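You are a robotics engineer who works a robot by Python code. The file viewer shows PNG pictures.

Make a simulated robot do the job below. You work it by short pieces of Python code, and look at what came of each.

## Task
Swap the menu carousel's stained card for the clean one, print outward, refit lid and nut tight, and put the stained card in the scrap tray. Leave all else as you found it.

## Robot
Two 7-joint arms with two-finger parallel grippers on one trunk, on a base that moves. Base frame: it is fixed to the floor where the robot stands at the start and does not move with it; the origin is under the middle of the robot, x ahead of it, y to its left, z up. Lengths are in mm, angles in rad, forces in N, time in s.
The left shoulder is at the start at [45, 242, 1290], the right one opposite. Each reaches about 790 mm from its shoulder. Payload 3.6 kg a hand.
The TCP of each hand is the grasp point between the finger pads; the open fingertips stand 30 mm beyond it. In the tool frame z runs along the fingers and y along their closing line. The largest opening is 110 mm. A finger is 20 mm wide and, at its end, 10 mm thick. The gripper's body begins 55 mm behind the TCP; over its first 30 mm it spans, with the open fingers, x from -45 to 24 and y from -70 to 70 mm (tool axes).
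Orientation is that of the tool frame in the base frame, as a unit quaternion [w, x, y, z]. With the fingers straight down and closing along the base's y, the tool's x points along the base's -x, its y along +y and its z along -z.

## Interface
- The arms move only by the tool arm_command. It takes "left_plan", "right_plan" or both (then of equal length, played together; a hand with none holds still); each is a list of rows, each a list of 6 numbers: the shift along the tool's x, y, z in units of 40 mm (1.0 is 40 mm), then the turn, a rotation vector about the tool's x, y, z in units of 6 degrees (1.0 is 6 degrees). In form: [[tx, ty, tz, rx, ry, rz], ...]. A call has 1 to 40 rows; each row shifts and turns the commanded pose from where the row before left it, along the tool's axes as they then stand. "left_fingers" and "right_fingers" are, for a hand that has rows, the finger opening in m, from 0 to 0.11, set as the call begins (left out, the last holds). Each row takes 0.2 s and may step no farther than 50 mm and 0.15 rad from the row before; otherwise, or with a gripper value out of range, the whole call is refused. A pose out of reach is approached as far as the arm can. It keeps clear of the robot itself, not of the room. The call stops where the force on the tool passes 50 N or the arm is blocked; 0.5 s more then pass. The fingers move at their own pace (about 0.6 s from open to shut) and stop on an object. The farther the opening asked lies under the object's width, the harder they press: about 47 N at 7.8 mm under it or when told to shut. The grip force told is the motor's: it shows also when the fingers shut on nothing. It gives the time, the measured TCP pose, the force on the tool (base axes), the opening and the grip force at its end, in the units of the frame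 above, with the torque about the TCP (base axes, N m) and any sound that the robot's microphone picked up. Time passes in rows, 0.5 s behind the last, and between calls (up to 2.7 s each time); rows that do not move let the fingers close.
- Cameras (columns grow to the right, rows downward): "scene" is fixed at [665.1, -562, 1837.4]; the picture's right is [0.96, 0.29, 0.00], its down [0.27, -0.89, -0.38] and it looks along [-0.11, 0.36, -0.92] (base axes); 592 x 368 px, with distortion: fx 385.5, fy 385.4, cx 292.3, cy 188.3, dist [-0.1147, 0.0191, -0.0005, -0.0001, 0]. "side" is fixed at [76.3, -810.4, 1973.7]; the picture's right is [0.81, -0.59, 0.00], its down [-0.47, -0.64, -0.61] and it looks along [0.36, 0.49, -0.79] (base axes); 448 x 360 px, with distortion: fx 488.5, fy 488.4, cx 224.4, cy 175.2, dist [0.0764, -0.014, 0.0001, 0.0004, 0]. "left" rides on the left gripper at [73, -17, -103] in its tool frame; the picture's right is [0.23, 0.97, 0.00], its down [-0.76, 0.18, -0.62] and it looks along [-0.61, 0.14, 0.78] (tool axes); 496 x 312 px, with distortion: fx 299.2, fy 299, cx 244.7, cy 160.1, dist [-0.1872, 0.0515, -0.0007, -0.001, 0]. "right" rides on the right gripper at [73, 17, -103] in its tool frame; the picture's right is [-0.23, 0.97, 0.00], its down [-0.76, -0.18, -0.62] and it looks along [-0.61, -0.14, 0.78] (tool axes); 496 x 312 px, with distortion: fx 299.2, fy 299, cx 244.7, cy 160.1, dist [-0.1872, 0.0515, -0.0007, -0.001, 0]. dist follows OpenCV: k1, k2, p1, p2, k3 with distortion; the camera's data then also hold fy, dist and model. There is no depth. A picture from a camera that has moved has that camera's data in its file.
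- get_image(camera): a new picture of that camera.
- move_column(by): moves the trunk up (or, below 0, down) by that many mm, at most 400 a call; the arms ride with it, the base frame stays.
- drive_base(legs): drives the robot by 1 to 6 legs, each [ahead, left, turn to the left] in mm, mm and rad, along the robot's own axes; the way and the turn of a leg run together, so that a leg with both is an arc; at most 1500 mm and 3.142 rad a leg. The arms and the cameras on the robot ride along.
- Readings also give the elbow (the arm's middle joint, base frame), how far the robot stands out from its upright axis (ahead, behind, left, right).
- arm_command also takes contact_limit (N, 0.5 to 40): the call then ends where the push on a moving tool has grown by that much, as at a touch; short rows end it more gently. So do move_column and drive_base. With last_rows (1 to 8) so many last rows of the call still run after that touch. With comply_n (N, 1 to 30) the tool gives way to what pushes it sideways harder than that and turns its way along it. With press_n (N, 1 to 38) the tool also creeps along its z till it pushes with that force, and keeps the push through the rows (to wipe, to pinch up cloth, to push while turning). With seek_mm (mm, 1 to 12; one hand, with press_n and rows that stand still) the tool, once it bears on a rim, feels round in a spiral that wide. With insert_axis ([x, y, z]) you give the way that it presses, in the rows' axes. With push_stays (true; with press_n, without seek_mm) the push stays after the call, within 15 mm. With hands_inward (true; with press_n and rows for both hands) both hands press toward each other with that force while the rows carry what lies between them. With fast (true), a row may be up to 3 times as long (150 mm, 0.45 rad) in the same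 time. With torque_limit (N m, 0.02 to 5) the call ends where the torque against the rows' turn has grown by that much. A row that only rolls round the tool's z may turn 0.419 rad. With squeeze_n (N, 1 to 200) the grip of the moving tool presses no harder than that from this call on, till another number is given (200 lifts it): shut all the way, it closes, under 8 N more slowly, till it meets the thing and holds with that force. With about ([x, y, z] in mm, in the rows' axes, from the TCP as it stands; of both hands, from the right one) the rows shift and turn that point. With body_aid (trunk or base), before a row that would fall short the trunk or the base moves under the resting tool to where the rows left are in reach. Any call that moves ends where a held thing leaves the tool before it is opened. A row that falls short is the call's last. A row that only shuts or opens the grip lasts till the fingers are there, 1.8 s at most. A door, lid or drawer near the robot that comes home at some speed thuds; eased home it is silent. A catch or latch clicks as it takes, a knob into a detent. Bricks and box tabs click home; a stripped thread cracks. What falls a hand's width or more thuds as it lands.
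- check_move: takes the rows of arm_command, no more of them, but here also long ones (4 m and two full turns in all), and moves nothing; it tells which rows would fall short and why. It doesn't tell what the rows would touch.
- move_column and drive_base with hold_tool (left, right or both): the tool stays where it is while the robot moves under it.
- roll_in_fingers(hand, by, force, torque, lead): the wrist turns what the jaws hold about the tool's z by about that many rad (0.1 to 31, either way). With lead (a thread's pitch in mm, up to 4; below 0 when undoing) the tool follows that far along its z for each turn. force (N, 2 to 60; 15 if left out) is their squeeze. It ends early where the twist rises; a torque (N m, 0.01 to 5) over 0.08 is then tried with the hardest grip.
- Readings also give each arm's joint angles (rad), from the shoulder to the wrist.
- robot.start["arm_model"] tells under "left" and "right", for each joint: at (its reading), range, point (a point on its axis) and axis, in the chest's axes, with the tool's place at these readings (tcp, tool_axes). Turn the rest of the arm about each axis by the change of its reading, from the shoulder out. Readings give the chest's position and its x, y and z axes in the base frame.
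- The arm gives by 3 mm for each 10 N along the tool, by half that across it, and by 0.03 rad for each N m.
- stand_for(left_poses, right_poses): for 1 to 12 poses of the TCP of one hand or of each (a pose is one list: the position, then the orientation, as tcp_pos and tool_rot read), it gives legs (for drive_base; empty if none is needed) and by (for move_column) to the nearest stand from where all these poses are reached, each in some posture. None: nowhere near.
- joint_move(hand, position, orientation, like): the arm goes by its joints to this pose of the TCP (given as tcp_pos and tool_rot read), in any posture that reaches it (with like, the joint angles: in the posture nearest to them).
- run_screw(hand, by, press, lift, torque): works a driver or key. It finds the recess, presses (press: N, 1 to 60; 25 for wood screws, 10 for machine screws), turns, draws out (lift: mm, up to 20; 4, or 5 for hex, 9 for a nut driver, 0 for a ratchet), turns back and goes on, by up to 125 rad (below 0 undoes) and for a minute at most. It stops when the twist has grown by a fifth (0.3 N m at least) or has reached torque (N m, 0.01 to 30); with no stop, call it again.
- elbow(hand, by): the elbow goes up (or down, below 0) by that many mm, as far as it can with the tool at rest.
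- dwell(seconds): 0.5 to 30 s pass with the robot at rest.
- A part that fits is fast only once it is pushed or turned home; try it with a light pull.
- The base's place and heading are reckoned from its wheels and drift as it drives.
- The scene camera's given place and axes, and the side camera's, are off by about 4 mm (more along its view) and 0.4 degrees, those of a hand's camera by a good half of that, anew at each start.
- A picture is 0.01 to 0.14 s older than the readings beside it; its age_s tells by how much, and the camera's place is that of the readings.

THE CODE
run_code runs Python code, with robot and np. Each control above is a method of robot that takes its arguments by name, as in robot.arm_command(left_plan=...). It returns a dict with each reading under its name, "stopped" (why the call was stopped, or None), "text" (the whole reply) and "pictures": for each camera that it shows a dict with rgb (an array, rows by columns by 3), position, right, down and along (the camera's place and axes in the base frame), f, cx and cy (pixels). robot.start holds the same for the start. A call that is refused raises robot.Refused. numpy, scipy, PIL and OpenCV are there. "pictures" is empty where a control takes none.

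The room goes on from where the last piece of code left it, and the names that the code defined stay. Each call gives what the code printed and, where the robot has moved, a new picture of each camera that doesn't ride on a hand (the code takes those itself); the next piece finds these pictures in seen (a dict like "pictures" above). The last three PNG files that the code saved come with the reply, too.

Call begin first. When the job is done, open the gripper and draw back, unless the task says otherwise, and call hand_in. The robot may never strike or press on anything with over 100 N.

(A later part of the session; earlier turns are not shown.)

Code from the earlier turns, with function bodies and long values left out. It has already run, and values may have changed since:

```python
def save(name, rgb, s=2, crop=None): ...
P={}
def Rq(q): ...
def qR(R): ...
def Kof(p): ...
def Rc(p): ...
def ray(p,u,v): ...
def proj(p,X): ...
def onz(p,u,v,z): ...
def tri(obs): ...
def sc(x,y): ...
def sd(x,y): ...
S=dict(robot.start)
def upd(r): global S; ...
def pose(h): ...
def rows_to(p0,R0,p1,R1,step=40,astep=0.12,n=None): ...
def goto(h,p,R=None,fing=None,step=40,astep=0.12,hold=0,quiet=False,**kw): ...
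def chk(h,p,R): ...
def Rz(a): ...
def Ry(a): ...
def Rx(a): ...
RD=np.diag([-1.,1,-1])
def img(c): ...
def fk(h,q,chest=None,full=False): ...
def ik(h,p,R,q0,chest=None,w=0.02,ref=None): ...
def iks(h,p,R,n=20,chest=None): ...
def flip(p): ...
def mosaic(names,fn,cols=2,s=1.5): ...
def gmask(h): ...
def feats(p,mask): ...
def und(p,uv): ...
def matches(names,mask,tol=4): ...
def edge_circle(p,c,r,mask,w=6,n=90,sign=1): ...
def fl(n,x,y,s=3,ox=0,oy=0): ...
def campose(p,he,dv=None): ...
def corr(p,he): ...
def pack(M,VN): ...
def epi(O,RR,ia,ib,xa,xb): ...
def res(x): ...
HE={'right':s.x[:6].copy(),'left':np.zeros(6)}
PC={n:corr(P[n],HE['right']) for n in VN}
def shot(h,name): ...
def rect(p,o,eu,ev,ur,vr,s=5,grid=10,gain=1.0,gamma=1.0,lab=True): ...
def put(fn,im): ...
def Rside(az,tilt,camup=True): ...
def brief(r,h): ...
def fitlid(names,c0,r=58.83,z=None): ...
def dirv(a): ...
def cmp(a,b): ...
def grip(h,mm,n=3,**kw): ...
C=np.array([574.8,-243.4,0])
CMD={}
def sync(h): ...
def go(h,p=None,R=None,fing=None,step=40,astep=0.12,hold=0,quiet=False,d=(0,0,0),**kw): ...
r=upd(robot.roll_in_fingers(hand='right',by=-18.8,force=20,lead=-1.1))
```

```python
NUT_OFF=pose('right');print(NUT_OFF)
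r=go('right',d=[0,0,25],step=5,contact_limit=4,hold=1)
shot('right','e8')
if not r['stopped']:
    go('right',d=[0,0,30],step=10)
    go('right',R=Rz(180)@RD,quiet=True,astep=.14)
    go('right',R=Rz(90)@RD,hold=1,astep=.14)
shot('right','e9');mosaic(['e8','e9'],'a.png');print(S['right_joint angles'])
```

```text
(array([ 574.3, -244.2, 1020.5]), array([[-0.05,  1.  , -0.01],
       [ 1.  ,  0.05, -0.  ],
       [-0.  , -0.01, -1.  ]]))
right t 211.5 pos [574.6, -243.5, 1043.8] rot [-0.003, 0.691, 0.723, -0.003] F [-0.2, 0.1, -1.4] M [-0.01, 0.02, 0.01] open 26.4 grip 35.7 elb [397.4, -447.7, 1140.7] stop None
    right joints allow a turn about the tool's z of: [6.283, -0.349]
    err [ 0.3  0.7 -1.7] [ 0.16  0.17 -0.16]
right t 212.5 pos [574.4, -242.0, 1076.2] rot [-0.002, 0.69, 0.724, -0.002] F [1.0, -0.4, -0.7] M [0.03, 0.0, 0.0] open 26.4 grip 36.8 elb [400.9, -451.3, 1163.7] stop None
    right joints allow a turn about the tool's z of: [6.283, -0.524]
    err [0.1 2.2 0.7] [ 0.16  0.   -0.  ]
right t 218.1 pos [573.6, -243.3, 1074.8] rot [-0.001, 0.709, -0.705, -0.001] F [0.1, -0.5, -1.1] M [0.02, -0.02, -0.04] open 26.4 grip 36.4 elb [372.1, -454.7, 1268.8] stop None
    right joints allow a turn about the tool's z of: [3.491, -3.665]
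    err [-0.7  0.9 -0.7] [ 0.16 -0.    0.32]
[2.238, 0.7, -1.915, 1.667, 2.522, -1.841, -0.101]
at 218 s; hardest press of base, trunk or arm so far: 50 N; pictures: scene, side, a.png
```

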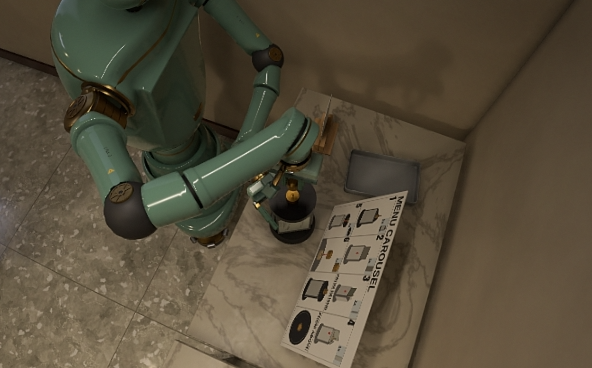

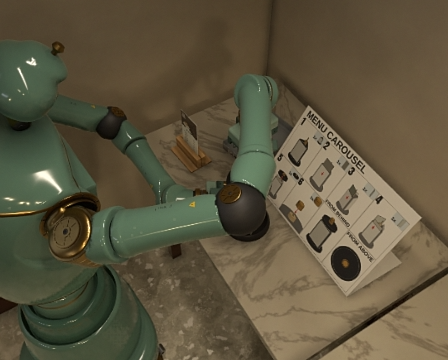

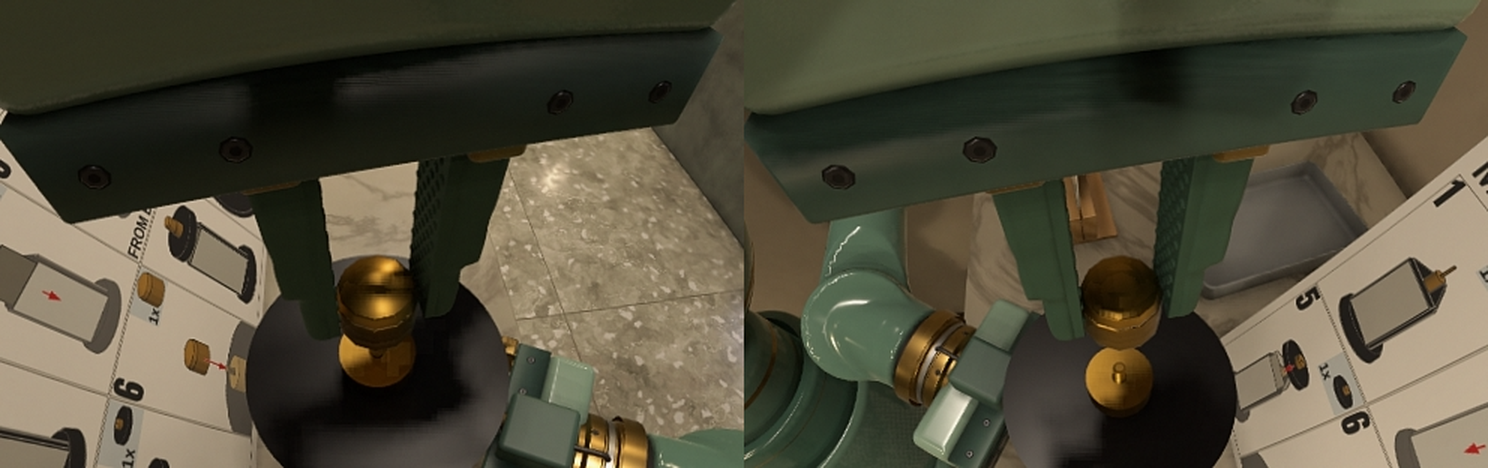

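```python
r=go('right',[505,-410,1060],Rz(60)@RD)
if not r['stopped']: r=go('right',[505,-410,825],step=30,hold=1)
shot('right','n0')
if not r['stopped']:
    r=go('right',[505,-410,806],step=10,contact_limit=3)
if not r['stopped']:
    r=go('right',[505,-410,788],step=1.5,contact_limit=2.5)
shot('right','n1');mosaic(['n0','n1'],'a.png');print(S['right_joint angles'])
```

```text
right t 219.7 pos [504.3, -410.7, 1058.6] rot [-0.001, -0.5, 0.866, 0.001] F [-0.3, 0.1, -1.4] M [-0.02, -0.02, 0.01] open 26.4 grip 36.7 elb [255.3, -555.9, 1229.3] stop None
    right joints allow a turn about the tool's z of: [2.967, -3.84]
    err [-0.7 -0.7 -1.4] [0.04 0.16 0.  ]
right t 221.8 pos [505.3, -407.0, 824.5] rot [0.0, -0.501, 0.865, -0.001] F [-0.6, -0.1, -0.8] M [0.01, 0.02, 0.0] open 26.4 grip 36.5 elb [292.0, -547.7, 1153.9] stop None
    right joints allow a turn about the tool's z of: [2.967, -2.967]
    err [ 0.3  3.  -0.5] [-0.1  -0.06  0.16]
right t 223.0 pos [506.0, -408.0, 804.4] rot [-0.001, -0.5, 0.866, 0.001] F [-0.4, 1.0, -0.8] M [0.02, 0.02, -0.02] open 26.4 grip 36.2 elb [295.4, -546.0, 1142.1] stop None
    right joints allow a turn about the tool's z of: [2.967, -2.967]
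    err [ 1.   2.  -1.6] [0.04 0.16 0.  ]
right t 224.8 pos [505.6, -409.6, 798.3] rot [0.001, -0.5, 0.866, 0.0] F [-0.2, 0.1, -1.0] M [0.02, 0.01, 0.01] open 26.4 grip 36.5 elb [298.5, -542.0, 1142.7] stop stopped in row 7 (right hand): the force on the tool changed by as much as was asked; the commanded pose now lies on the row's line, as far along as the tool got
    right joints allow a turn about the tool's z of: [2.967, -2.967] | stopped in row 7 (right hand): the force on the tool changed by as much as was asked; the commanded pose now lies on the row's line, as far along as the tool got
    err [ 0.6  0.4 10.3] [ 0.06 -0.1   0.  ]
[1.728, 1.122, -2.114, 1.773, 1.772, -1.21, -0.026]
at 225 s; hardest press of base, trunk or arm so far: 50 N; pictures: scene, side, a.png
```

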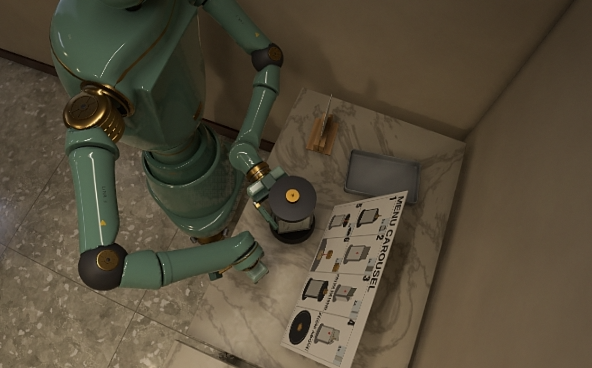

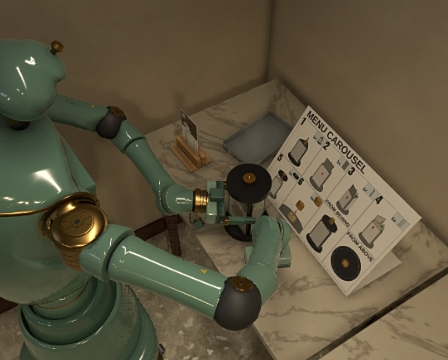

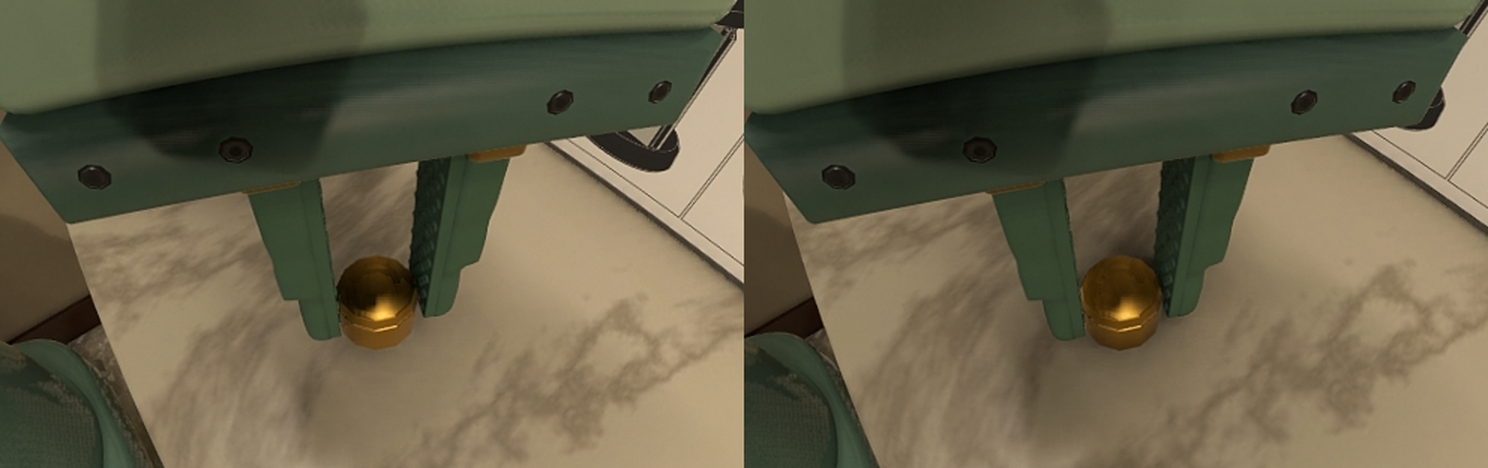

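```python
r=go('right',d=[0,0,-0.7],hold=4);print(r.get('right_mean force'))
NUT_T=CMD['right'];NUT_Tm=pose('right');shot('right','n2')
grip('right',45,n=4)
shot('right','n3')
go('right',d=[0,0,60],step=20,hold=1);shot('right','n4');mosaic(['n2','n3','n4'],'a.png')
```

```text
right t 225.9 pos [505.0, -408.7, 797.5] rot [0.0, -0.501, 0.865, 0.0] F [0.2, -0.6, 1.9] M [-0.02, -0.04, -0.01] open 26.4 grip 36.2 elb [294.5, -543.4, 1139.0] stop None
    right joints allow a turn about the tool's z of: [2.967, -2.967]
    err [-0.6  0.9 -0.1] [-0.06  0.1   0.16]
[-0.09, -0.47, 1.59]
right t 227.1 pos [505.3, -409.4, 797.4] rot [-0.001, -0.501, 0.865, 0.001] F [-1.0, 0.0, -0.2] M [0.0, 0.0, 0.03] open 45.3 grip 0.0 elb [294.5, -543.4, 1139.0] stop None
    right joints allow a turn about the tool's z of: [2.967, -2.967]
right t 228.2 pos [506.4, -409.0, 859.5] rot [0.001, -0.501, 0.866, 0.0] F [0.5, -0.3, 0.7] M [0.0, 0.01, -0.01] open 45.3 grip 0.0 elb [282.2, -550.5, 1162.3] stop None
    right joints allow a turn about the tool's z of: [2.967, -2.967]
    err [0.8 0.6 1.9] [-0.   0.   0.1]
at 228 s; hardest press of base, trunk or arm so far: 50 N; pictures: scene, side, a.png
```

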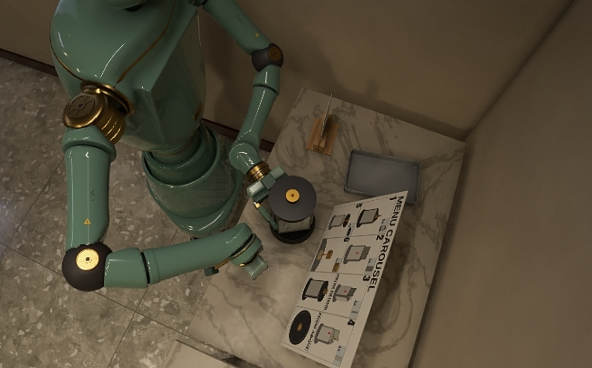

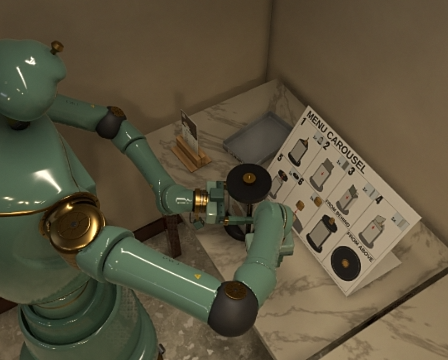

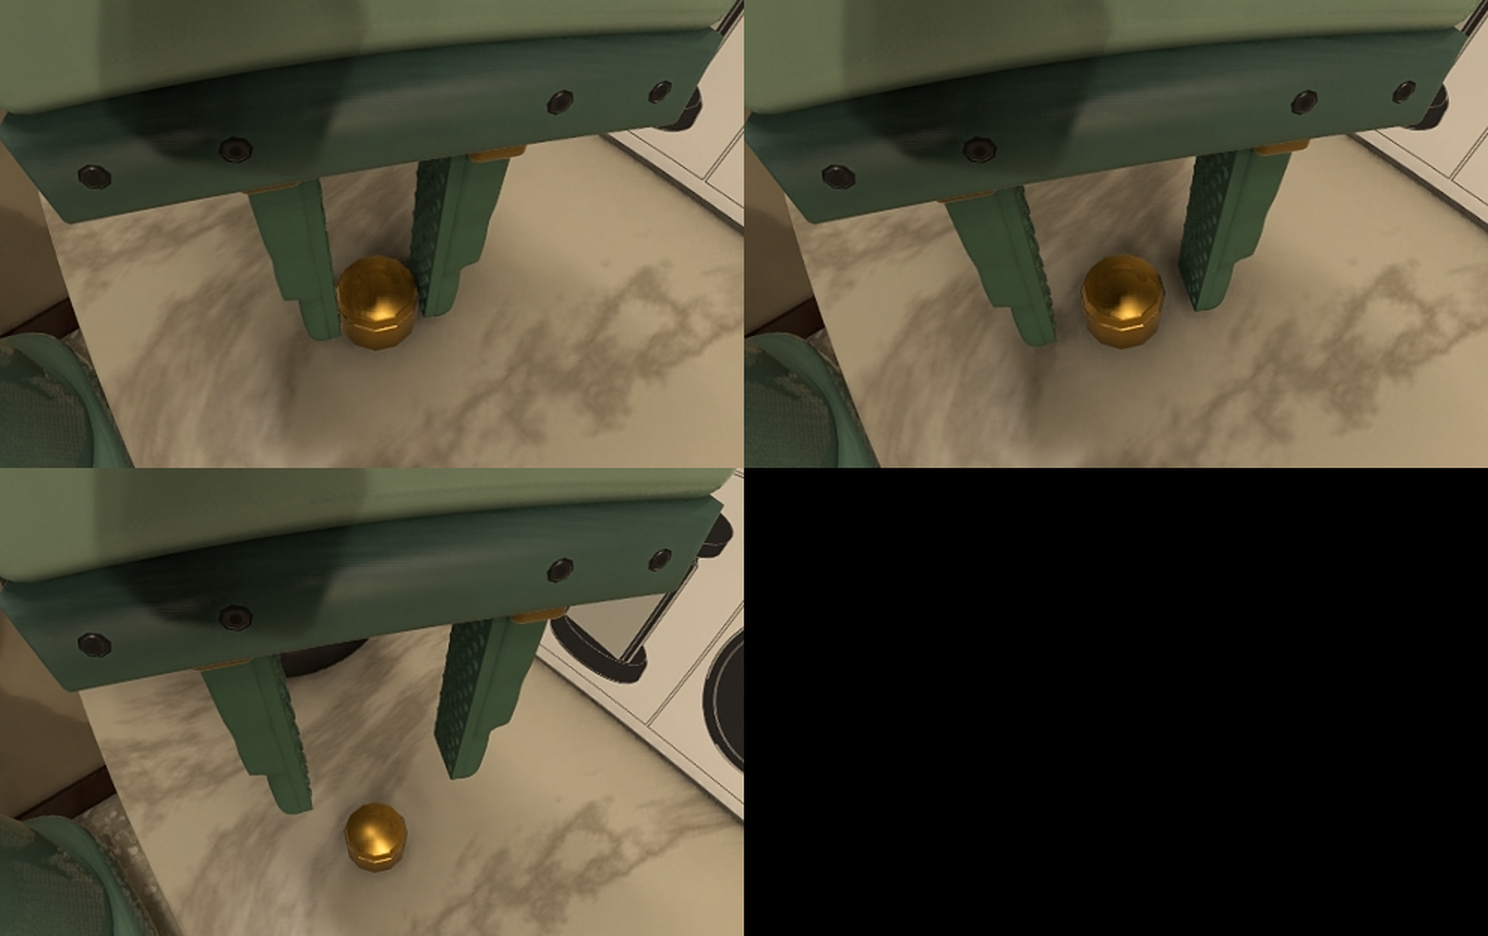

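```python
RL=Rz(60)@RD
go('right',[505,-410,1060],RL,quiet=True)
go('right',C+[0,0,1060],RL,fing=50,hold=1);shot('right','f0')
go('right',C+[0,0,1025],RL,hold=1,step=15);shot('right','f1')
print(fitlid(['f0'],C+[0,0,958.2],z=958.2),fitlid(['f1'],C+[0,0,958.2],z=958.2))
def topv(n,c,z,w=25,s=10,**kw): return rect(PC[n],[c[0],c[1],z],[0,-1,0],[1,0,0],(-w,w),(-w,w),s,grid=5,**kw)
put('a.png',np.hstack([topv('f1',C,973,gamma=.7),topv('f0',C,973,gamma=.7),topv('e9',C,973,gamma=.7)]))
```

```text
right t 231.7 pos [576.5, -241.5, 1061.0] rot [-0.001, -0.501, 0.866, 0.0] F [-0.2, 0.3, 0.2] M [-0.02, -0.02, 0.0] open 50.3 grip 0.1 elb [374.0, -450.0, 1265.4] stop None
    right joints allow a turn about the tool's z of: [2.967, -4.189]
    err [1.7 1.9 1. ] [-0.06  0.1   0.1 ]
right t 232.8 pos [574.3, -243.6, 1024.8] rot [-0.001, -0.501, 0.866, 0.0] F [-0.5, 0.1, 0.4] M [0.02, 0.04, 0.01] open 50.3 grip 0.1 elb [381.9, -454.4, 1248.1] stop None
    right joints allow a turn about the tool's z of: [2.967, -4.189]
    err [-0.5 -0.2 -0.2] [-0.06  0.1   0.1 ]
(array([ 571.46, -244.63,  958.2 ]), np.float64(0.014333089142105848)) (array([ 573.58, -243.01,  958.2 ]), np.float64(0.007887453590942783))
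at 233 s; hardest press of base, trunk or arm so far: 50 N; pictures: scene, side, a.png
```

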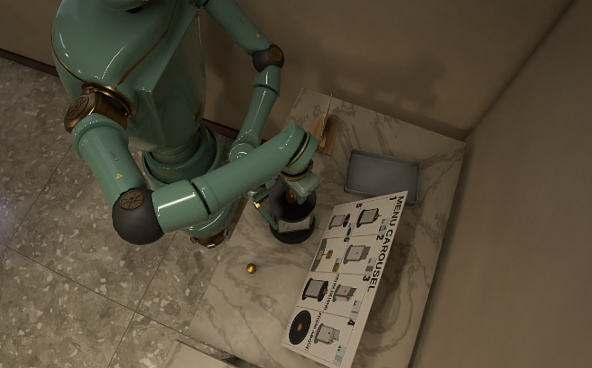

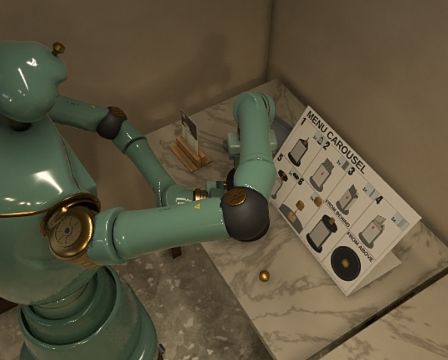

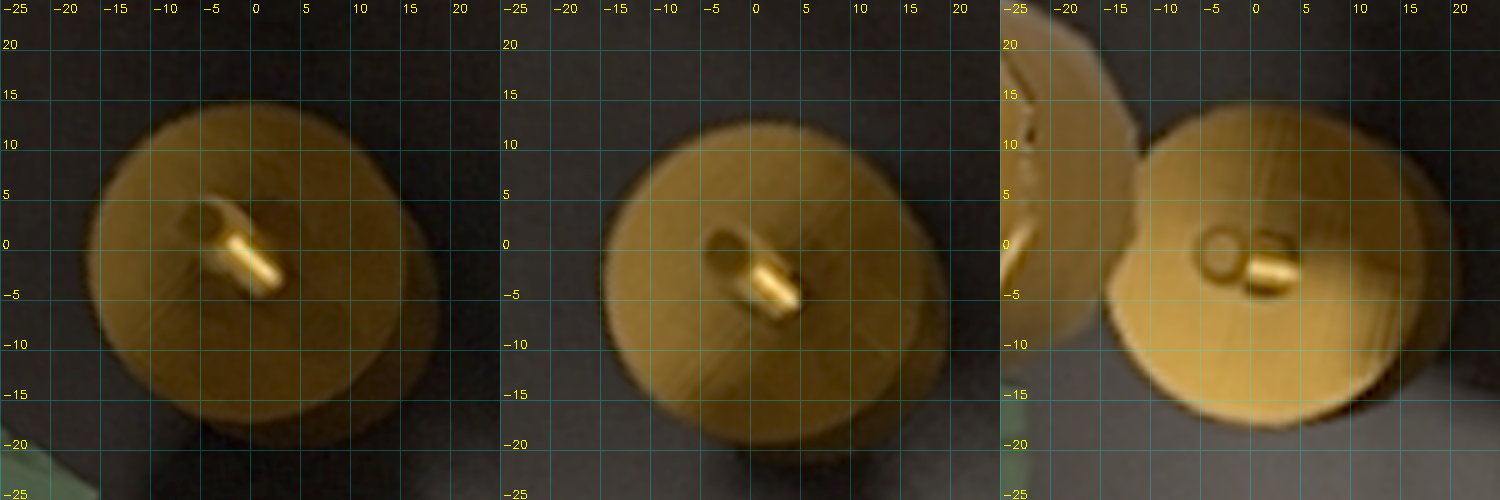

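```python
def tcp_of(p,h='right'):
    Rct=CAMT[h][1];R=Rc(p).T@Rct.T;return p['position']-R@CAMT[h][0],R
CAMT={}
for h in ['left','right']:
    R0_=Rq(robot.start[h+'_tool_rot']);p=P[h]
    CAMT[h]=(R0_.T@(p['position']-np.array(robot.start[h+'_tcp_pos'])),R0_.T@Rc(p).T);print(CAMT[h])
for n in ['f0','f1','e9','e0','e1','e2']: print(n,tcp_of(P[n])[0],P[n]['age_s'])
for i in range(3):
    r=upd(robot.dwell(seconds=0.6));shot('right','t');print(r['right_tcp_pos'],tcp_of(P['t'])[0],fitlid(['t'],C+[0,0,958.2],z=958.2)[0])
```

```text
(array([  73.3 ,  -17.1 , -101.55]), array([[ 0.23, -0.76, -0.61],
       [ 0.97,  0.18,  0.14],
       [ 0.  , -0.63,  0.78]]))
(array([  73.49,   15.59, -104.08]), array([[-0.23, -0.76, -0.6 ],
       [ 0.97, -0.18, -0.14],
       [-0.  , -0.62,  0.78]]))
f0 [ 573.66 -242.38 1059.23] 0.023
f1 [ 573.72 -241.02 1024.24] 0.022
e9 [ 573.05 -244.34 1074.64] 0.048
e0 [ 575.72 -243.19 1048.51] 0.022
e1 [ 575.58 -242.22 1034.22] 0.038
e2 [ 576.08 -241.74 1007.5 ] 0.05
[573.6, -244.3, 1023.8] [ 573.03 -241.96 1022.92] [ 572.84 -243.79  958.2 ]
[573.7, -244.3, 1023.8] [ 573.03 -241.96 1022.92] [ 572.77 -243.77  958.2 ]
[573.6, -244.2, 1023.8] [ 573.03 -241.96 1023.02] [ 572.83 -243.71  958.2 ]
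at 235 s; hardest press of base, trunk or arm so far: 50 N; pictures: scene, side
```

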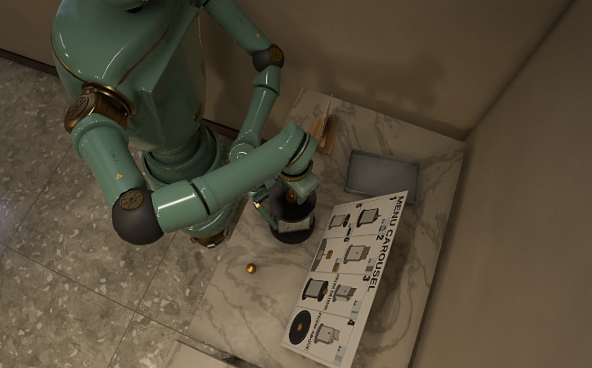

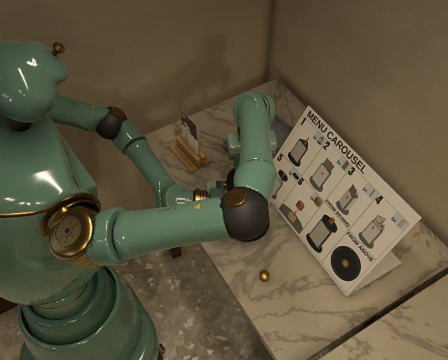

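```python
r=robot.get_image(camera='right');print([k for k in r.keys()])
for h in ['left','right']:
    rr=upd(robot.dwell(seconds=0.5));p=img(h);p0,R0=pose(h)
    CAMT[h]=(R0.T@(p['position']-p0),R0.T@Rc(p).T);print(CAMT[h][0])
PT={}
def pshot(h,name,wait=0.6):
    # picture whose camera pose is taken from the commanded tool pose
    if wait: upd(robot.dwell(seconds=wait))
    shot(h,name);p=dict(P[name]);p0,R0=CMD[h]
    p['position']=p0+R0@CAMT[h][0];p['right'],p['down'],p['along']=(R0@CAMT[h][1]).T
    PC[name+'m']=PC[name];PC[name]=corr(p,HE[h]);PT[name]=(p0.copy(),R0.copy());return PC[name]
pshot('right','f2');c,_=fitlid(['f2'],C+[0,0,958.2],z=958.2);print(c)
go('right',[c[0],c[1],1003],step=8,contact_limit=3)
pshot('right','f3');c,_=fitlid(['f3'],C+[0,0,958.2],z=958.2);print(c,CMD['right'][0])
put('a.png',np.hstack([topv('f3',CMD['right'][0],973,w=35,gamma=.7)]))
```

```text
['stopped', 'text', 'taken', 'pictures']
[  75.    -16.02 -103.95]
[  72.11   17.26 -103.14]
[ 574.84 -242.51  958.2 ]
right t 237.4 pos [576.2, -241.1, 1004.2] rot [-0.001, -0.5, 0.866, 0.0] F [0.0, 0.0, -0.4] M [0.0, -0.01, -0.02] open 50.3 grip 0.1 elb [382.8, -452.7, 1237.4] stop None
    right joints allow a turn about the tool's z of: [2.967, -4.014]
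    err [1.36 1.41 1.2 ] [-0.06  0.1   0.  ]
[ 573.22 -243.79  958.2 ] [ 574.84 -242.51 1003.  ]
at 238 s; hardest press of base, trunk or arm so far: 50 N; pictures: scene, side, a.png
```

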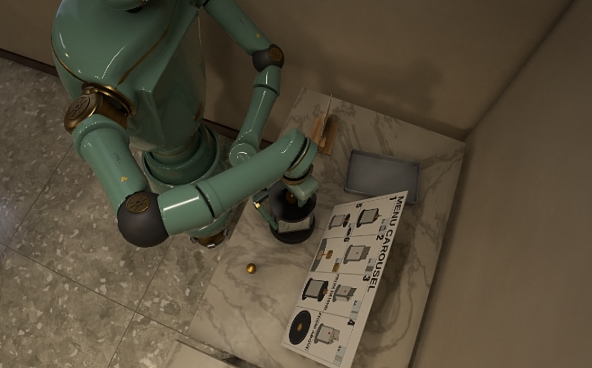

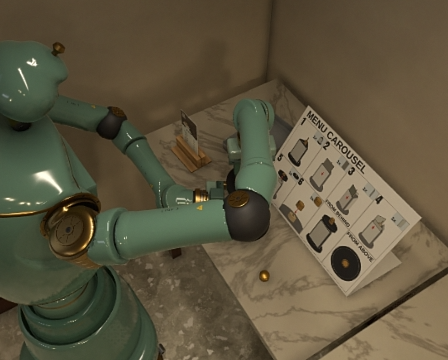

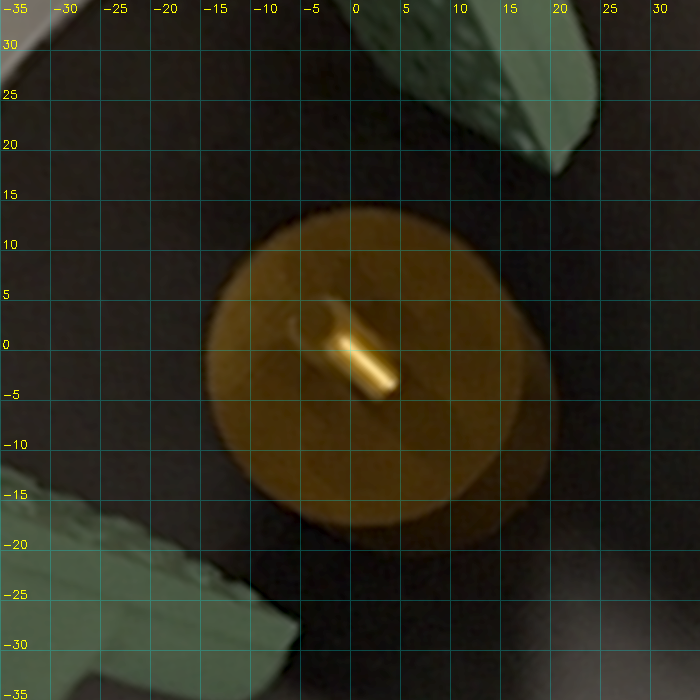

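```python
def orth(R):
    U,_,Vt=np.linalg.svd(R);return U@Vt
CAMT['right']=(np.array([73,17,-103.]),orth(CAMT['right'][1]));CAMT['left']=(np.array([73,-17,-103.]),orth(CAMT['left'][1]))
def toolcam(n,h='right'):
    p=dict(P[n]);p['position']=CAMT[h][0].copy();p['right'],p['down'],p['along']=CAMT[h][1].T;return corr(p,HE[h])
def toolv(n,z,w=35,s=10,c=(0,0),wy=None,**kw):
    wy=wy or w
    return rect(toolcam(n),[c[0],c[1],z],[0,-1,0],[-1,0,0],(-wy,wy),(-w,w),s,grid=5,**kw)
put('a.png',np.vstack([toolv('n3',30,w=20,wy=45,s=14,gamma=.8),toolv('n2',30,w=20,wy=45,s=14,gamma=.8)]))
put('b.png',np.hstack([toolv('f3',30,gamma=.7),toolv('e3',17,gamma=.7)]))
```

```text
at 238 s; hardest press of base, trunk or arm so far: 50 N; pictures: a.png, b.png
```

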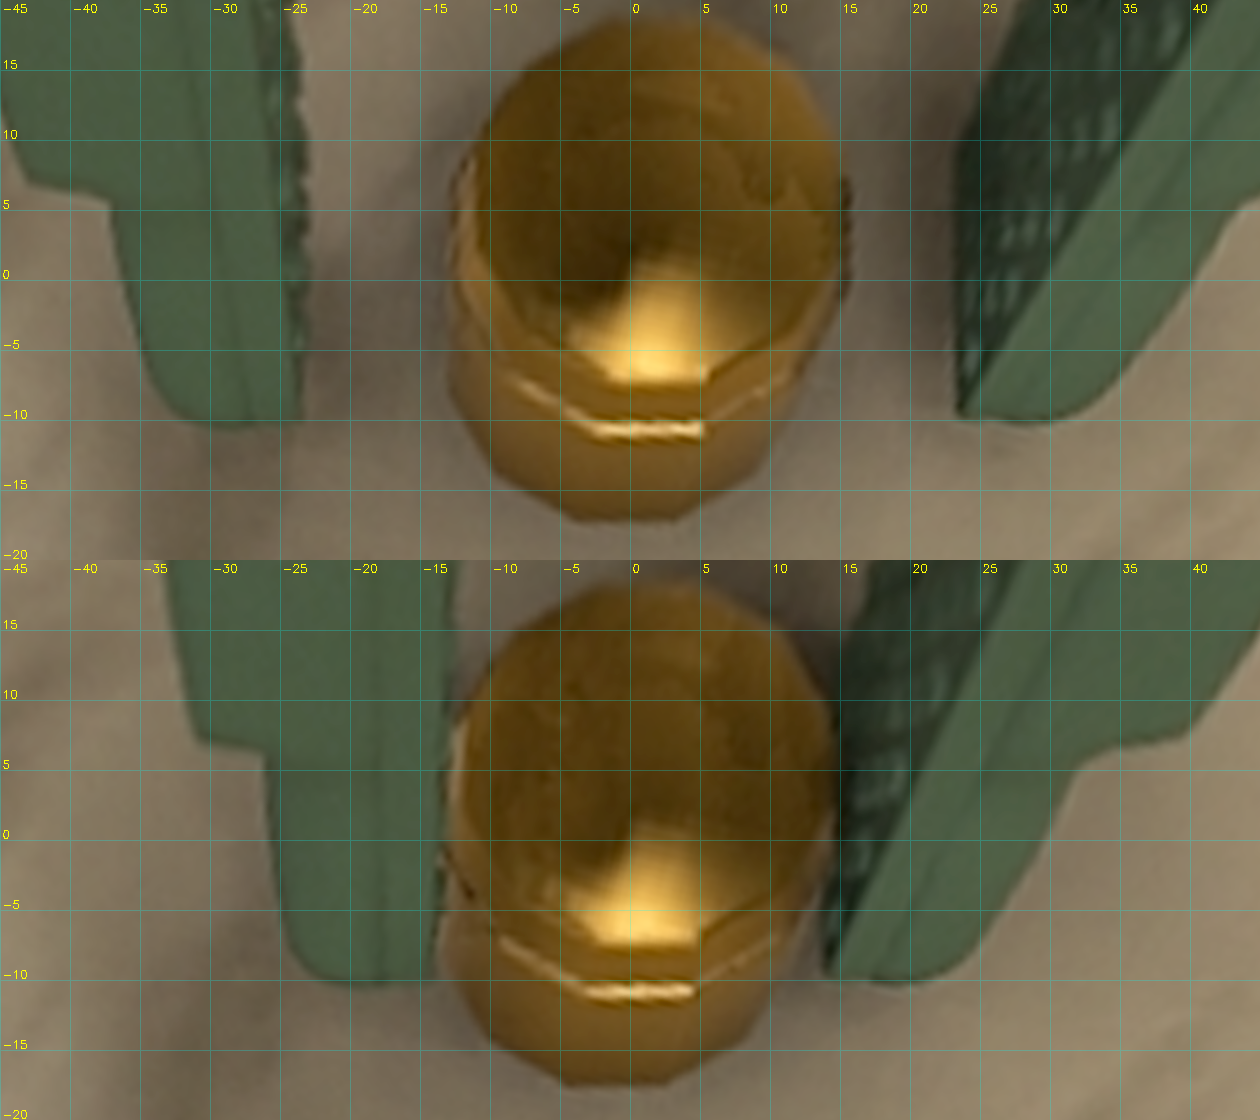

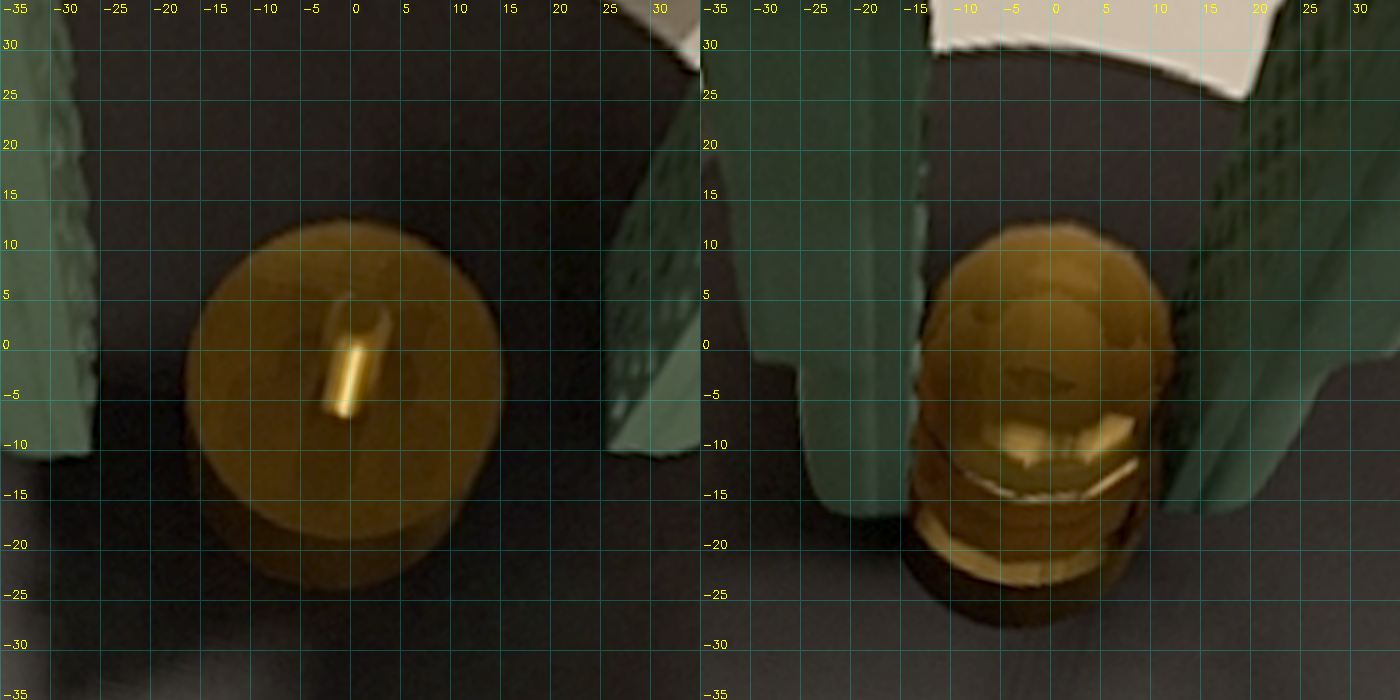

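```python
R0=CMD['right'][1]
r=go('right',d=R0@[2.4,0.4,12.0],step=4,contact_limit=3)
pshot('right','f4')
grip('right',10,n=8,squeeze_n=30)
pshot('right','f5')
put('a.png',np.hstack([toolv('f4',18,gamma=.7),toolv('f5',18,gamma=.7)]))
LID_ON=CMD['right'];LID_ONm=pose('right');print(LID_ON[0],LID_ONm[0])
```

```text
right t 239.3 pos [572.9, -245.9, 991.0] rot [0.0, -0.5, 0.866, 0.001] F [-0.3, 0.0, -0.4] M [-0.02, 0.0, 0.0] open 50.3 grip 0.2 elb [382.1, -457.6, 1231.1] stop None
    right joints allow a turn about the tool's z of: [2.967, -4.014]
    err [-0.4  -1.51  0.  ] [0.1  0.06 0.  ]
right t 242.2 pos [573.7, -243.8, 989.8] rot [-0.002, -0.499, 0.867, 0.002] F [0.3, -0.4, -0.1] M [0.01, -0.01, -0.02] open 31.6 grip 28.0 elb [382.6, -456.9, 1230.7] stop None
    right joints allow a turn about the tool's z of: [2.967, -4.014]
[ 573.3  -244.39  991.  ] [ 573.7 -243.8  989.8]
at 243 s; hardest press of base, trunk or arm so far: 50 N; pictures: scene, side, a.png
```

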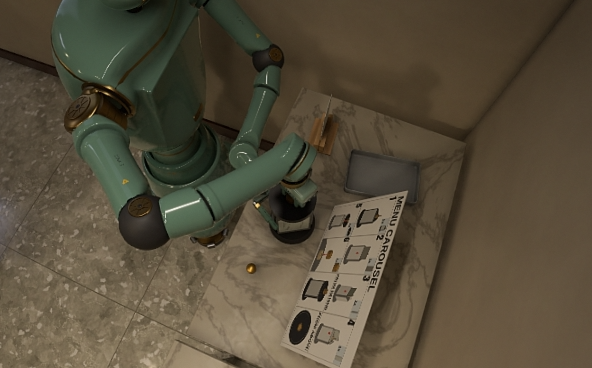

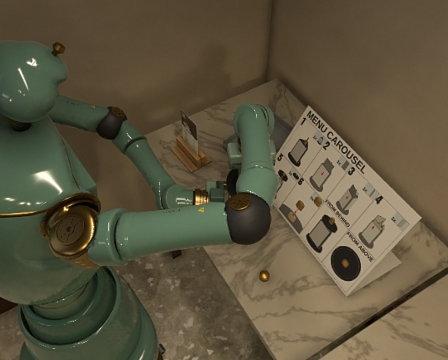

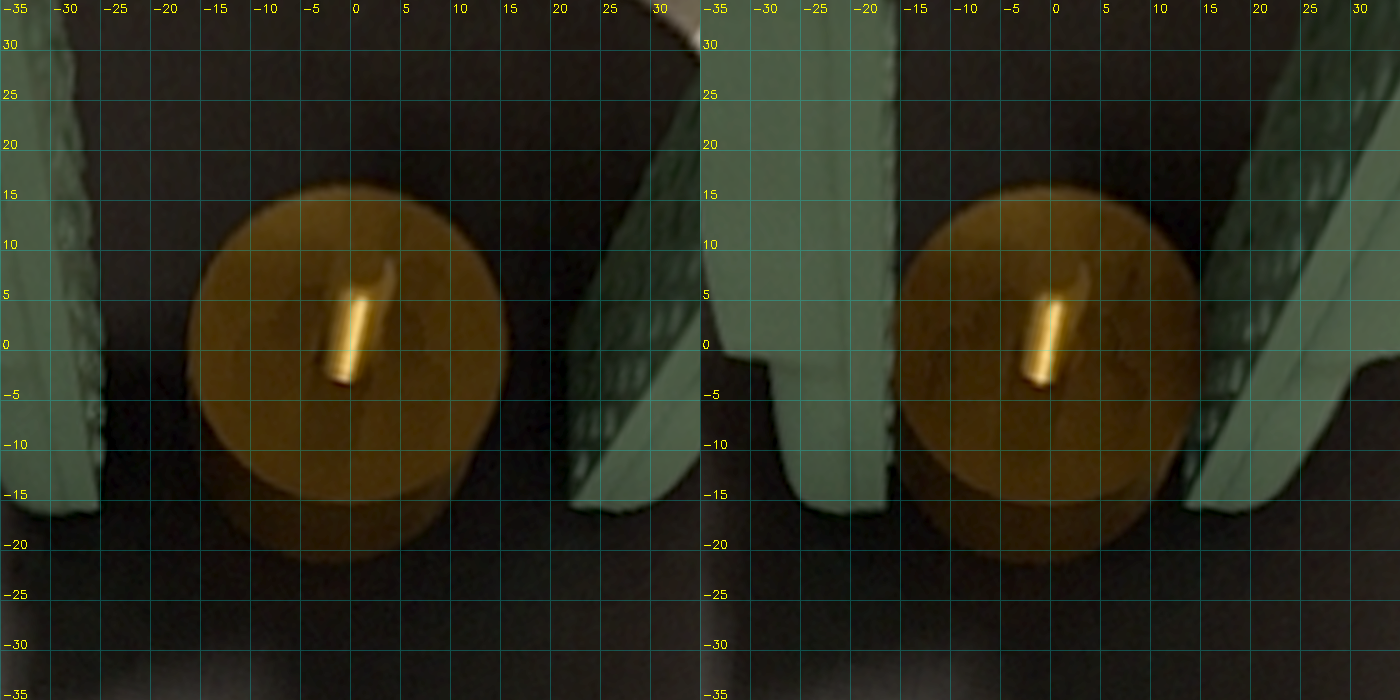

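```python
r=go('right',d=[0,0,10],step=2.5,contact_limit=8,hold=3);print(r.get('right_mean force'))
pshot('right','f6',0)
if not r['stopped']:
    r=go('right',d=[0,0,30],step=4,contact_limit=6,hold=3);print(r.get('right_mean force'))
pshot('right','f7',0)
if not r['stopped']:
    r=go('right',d=[0,0,40],step=10,hold=3);print(r.get('right_mean force'))
pshot('right','f8',0);mosaic(['f5','f6','f7','f8'],'a.png')
```

```text
right t 244.4 pos [573.4, -244.8, 1000.9] rot [-0.002, -0.499, 0.867, 0.002] F [0.2, 0.1, -0.4] M [-0.02, 0.01, -0.01] open 31.6 grip 27.4 elb [381.7, -457.3, 1234.9] stop None
    right joints allow a turn about the tool's z of: [2.967, -4.014]
    err [ 0.1  -0.41 -0.1 ] [ 0.08  0.31 -0.16]
[-0.3, -0.49, -1.37]
right t 246.8 pos [572.8, -243.1, 1030.7] rot [-0.002, -0.499, 0.867, 0.002] F [-0.3, -0.3, -1.2] M [0.01, -0.04, 0.01] open 31.6 grip 27.8 elb [378.7, -457.0, 1247.4] stop None
    right joints allow a turn about the tool's z of: [2.967, -4.189]
    err [-0.5   1.29 -0.3 ] [ 0.08  0.31 -0.16]
[-0.18, -0.09, -1.49]
right t 248.3 pos [574.0, -245.3, 1071.8] rot [-0.002, -0.499, 0.867, 0.002] F [-0.4, -0.6, -2.0] M [-0.03, -0.02, -0.05] open 31.6 grip 26.6 elb [371.3, -448.3, 1270.4] stop None
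    right joints allow a turn about the tool's z of: [2.967, -4.189]
    err [ 0.7  -0.91  0.8 ] [ 0.08  0.31 -0.16]
[-0.02, 0.03, -1.33]
at 248 s; hardest press of base, trunk or arm so far: 50 N; pictures: scene, side, a.png
```

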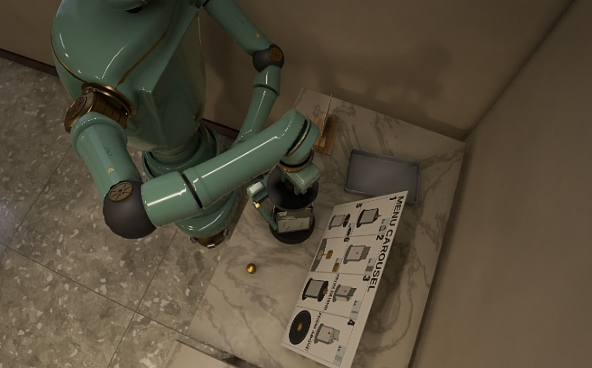

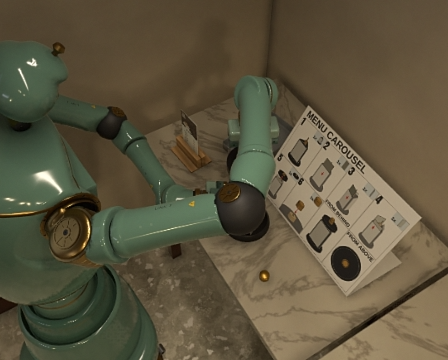

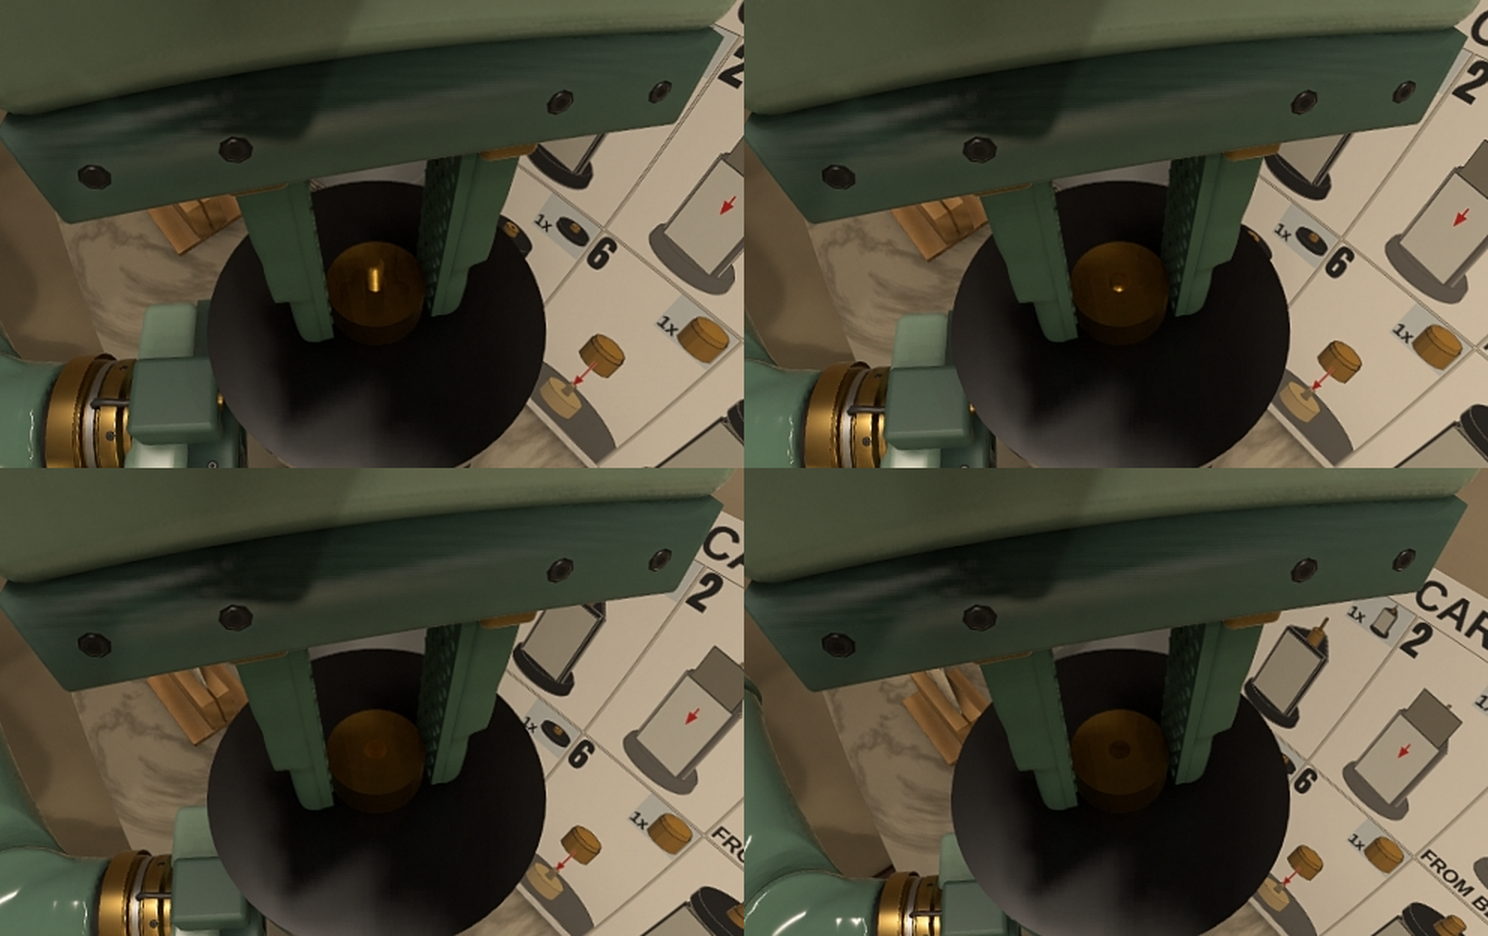

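```python
r=go('right',[530,-515,1060])
if not r['stopped']: r=go('right',[530,-515,845],step=30,hold=1)
pshot('right','g0',0)
if not r['stopped']:
    r=go('right',[530,-515,822],step=10,contact_limit=3)
if not r['stopped']:
    r=go('right',[530,-515,800],step=1.5,contact_limit=2.5)
r=go('right',d=[0,0,-0.3],hold=4);print(r.get('right_mean force'))
pshot('right','g1',0);mosaic(['g0','g1'],'a.png')
```

```text
right t 250.3 pos [531.2, -517.3, 1058.2] rot [-0.002, -0.499, 0.867, 0.002] F [0.1, -0.5, -1.8] M [-0.01, 0.02, -0.01] open 31.6 grip 26.9 elb [249.9, -560.3, 1210.8] stop None
    right joints allow a turn about the tool's z of: [3.142, -3.142]
    err [ 1.2 -2.3 -1.8] [ 0.08  0.31 -0.16]
right t 252.4 pos [532.6, -514.0, 844.0] rot [-0.002, -0.499, 0.867, 0.001] F [-0.3, 0.9, -2.0] M [0.0, 0.0, 0.01] open 31.6 grip 27.7 elb [271.5, -555.4, 1149.9] stop None
    right joints allow a turn about the tool's z of: [3.491, -2.618]
    err [ 2.6  1.  -1. ] [-0.02  0.26 -0.16]
right t 253.7 pos [530.0, -515.5, 820.0] rot [-0.002, -0.499, 0.867, 0.002] F [-0.2, -0.3, -1.6] M [-0.01, 0.03, -0.01] open 31.6 grip 27.5 elb [276.0, -552.2, 1145.3] stop None
    right joints allow a turn about the tool's z of: [3.491, -2.618]
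    err [ 0.  -0.5 -2. ] [ 0.08  0.31 -0.16]
right t 256.3 pos [529.9, -515.0, 809.3] rot [-0.002, -0.499, 0.867, 0.001] F [-0.4, -0.4, -0.8] M [0.03, -0.01, -0.05] open 31.6 grip 27.9 elb [280.2, -551.3, 1139.3] stop stopped in row 11 (right hand): the force on the tool changed by as much as was asked; the commanded pose now lies on the row's line, as far along as the tool got
    right joints allow a turn about the tool's z of: [3.491, -2.618] | stopped in row 11 (right hand): the force on the tool changed by as much as was asked; the commanded pose now lies on the row's line, as far along as the tool got
    err [-0.1  0.   9.3] [-0.02  0.26 -0.16]
right t 257.4 pos [529.5, -515.1, 809.4] rot [-0.002, -0.499, 0.867, 0.001] F [-0.3, 0.7, -1.1] M [-0.02, -0.02, 0.04] open 31.6 grip 27.6 elb [280.2, -551.3, 1139.3] stop None
    right joints allow a turn about the tool's z of: [3.491, -2.618]
    err [-0.4 -0.1  0.4] [0. 0. 0.]
[-0.04, 0.38, -0.96]
at 257 s; hardest press of base, trunk or arm so far: 50 N; pictures: scene, side, a.png
```

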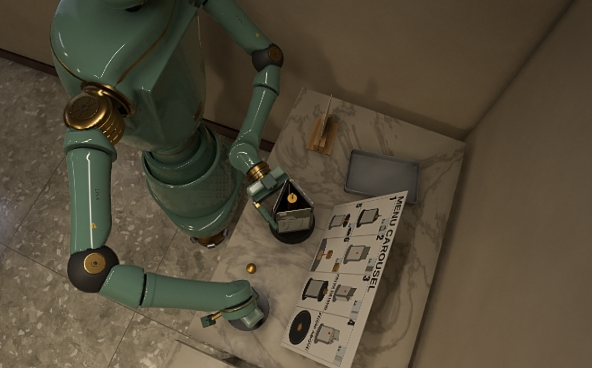

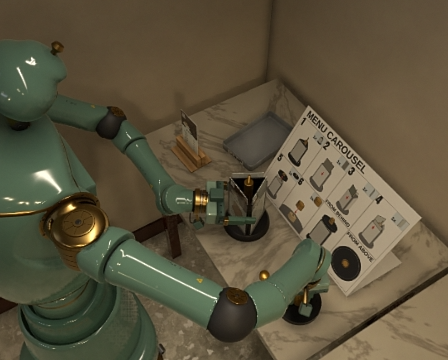

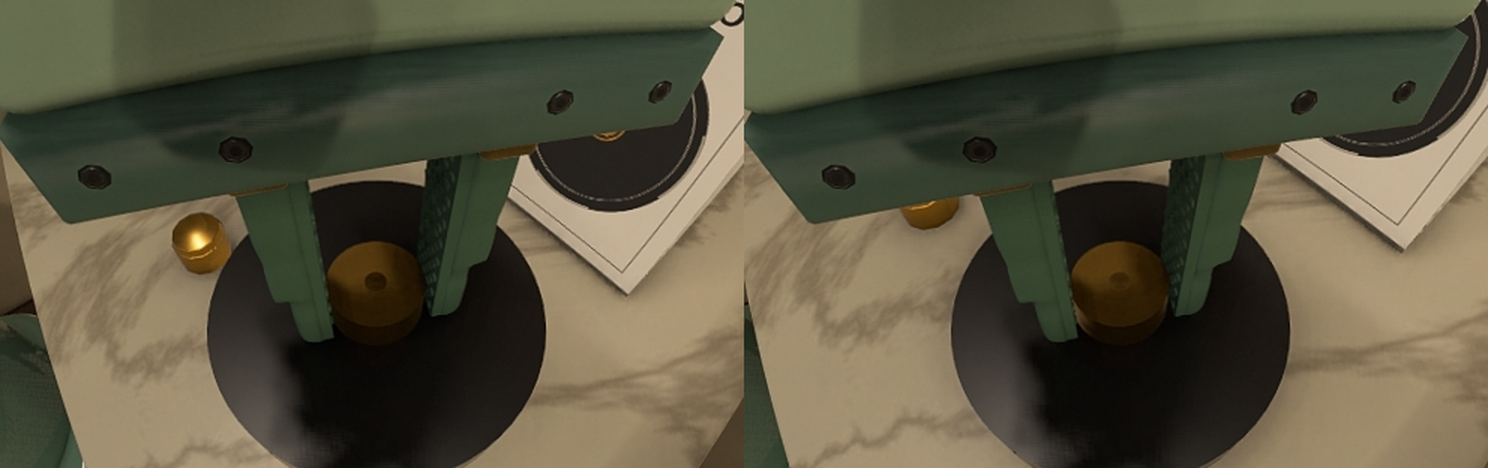

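```python
r=go('right',d=[0,0,-0.7],hold=4);print(r.get('right_mean force'))
LID_T=CMD['right'];pshot('right','g2',0)
grip('right',50,n=4);pshot('right','g3',0)
go('right',d=[0,0,60],step=20,hold=1);pshot('right','g4')
go('right',[530,-480,1050],quiet=True)
go('right',[555,-243,1050],RD,fing=80);pshot('right','h0')
go('right',[560,-263,1040],Rz(85)@RD);pshot('right','h1')
mosaic(['g3','g4'],'a.png')
save('b.png',(255*(flip(P['h0'])/255)**.7).astype(np.uint8),5,(120,120,380,312))
save('c.png',(255*(flip(P['h1'])/255)**.7).astype(np.uint8),5,(120,120,380,312))
```

```text
right t 258.5 pos [530.2, -514.7, 809.3] rot [-0.002, -0.499, 0.867, 0.001] F [-0.5, -0.2, 1.4] M [-0.1, -0.09, -0.04] open 31.6 grip 27.4 elb [280.2, -551.3, 1139.3] stop None
    right joints allow a turn about the tool's z of: [3.491, -2.618]
    err [0.3 0.3 1. ] [0. 0. 0.]
[-0.53, -0.12, 1.66]
right t 259.7 pos [529.6, -515.7, 808.8] rot [-0.002, -0.499, 0.867, 0.001] F [0.0, 0.8, 0.3] M [0.0, -0.02, 0.0] open 50.2 grip 0.1 elb [280.2, -551.3, 1139.3] stop None
    right joints allow a turn about the tool's z of: [3.491, -2.618]
right t 260.8 pos [530.6, -516.0, 867.8] rot [-0.002, -0.499, 0.867, 0.001] F [-0.1, 0.4, 1.1] M [0.03, 0.01, 0.0] open 50.2 grip 0.1 elb [260.5, -559.2, 1155.9] stop None
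    right joints allow a turn about the tool's z of: [3.491, -2.618]
    err [ 0.7 -1.  -0.5] [0. 0. 0.]
right t 265.1 pos [553.2, -243.8, 1050.8] rot [0.001, -0.001, 1.0, 0.0] F [0.4, 0.2, 0.2] M [-0.01, -0.01, 0.0] open 80.4 grip 0.1 elb [363.0, -452.4, 1291.3] stop None
    right joints allow a turn about the tool's z of: [1.92, -5.236]
    err [-1.8 -0.8  0.8] [ 0.   -0.11  0.11]
right t 268.7 pos [559.0, -263.3, 1039.8] rot [0.0, -0.679, 0.734, 0.001] F [0.1, 0.6, -0.3] M [0.02, 0.0, 0.02] open 80.4 grip 0.1 elb [367.6, -477.8, 1225.3] stop None
    right joints allow a turn about the tool's z of: [3.316, -3.665]
    err [-1.  -0.3 -0.2] [0.08 0.08 0.54]
at 269 s; hardest press of base, trunk or arm so far: 50 N; pictures: scene, side, a.png, b.png, c.png
```

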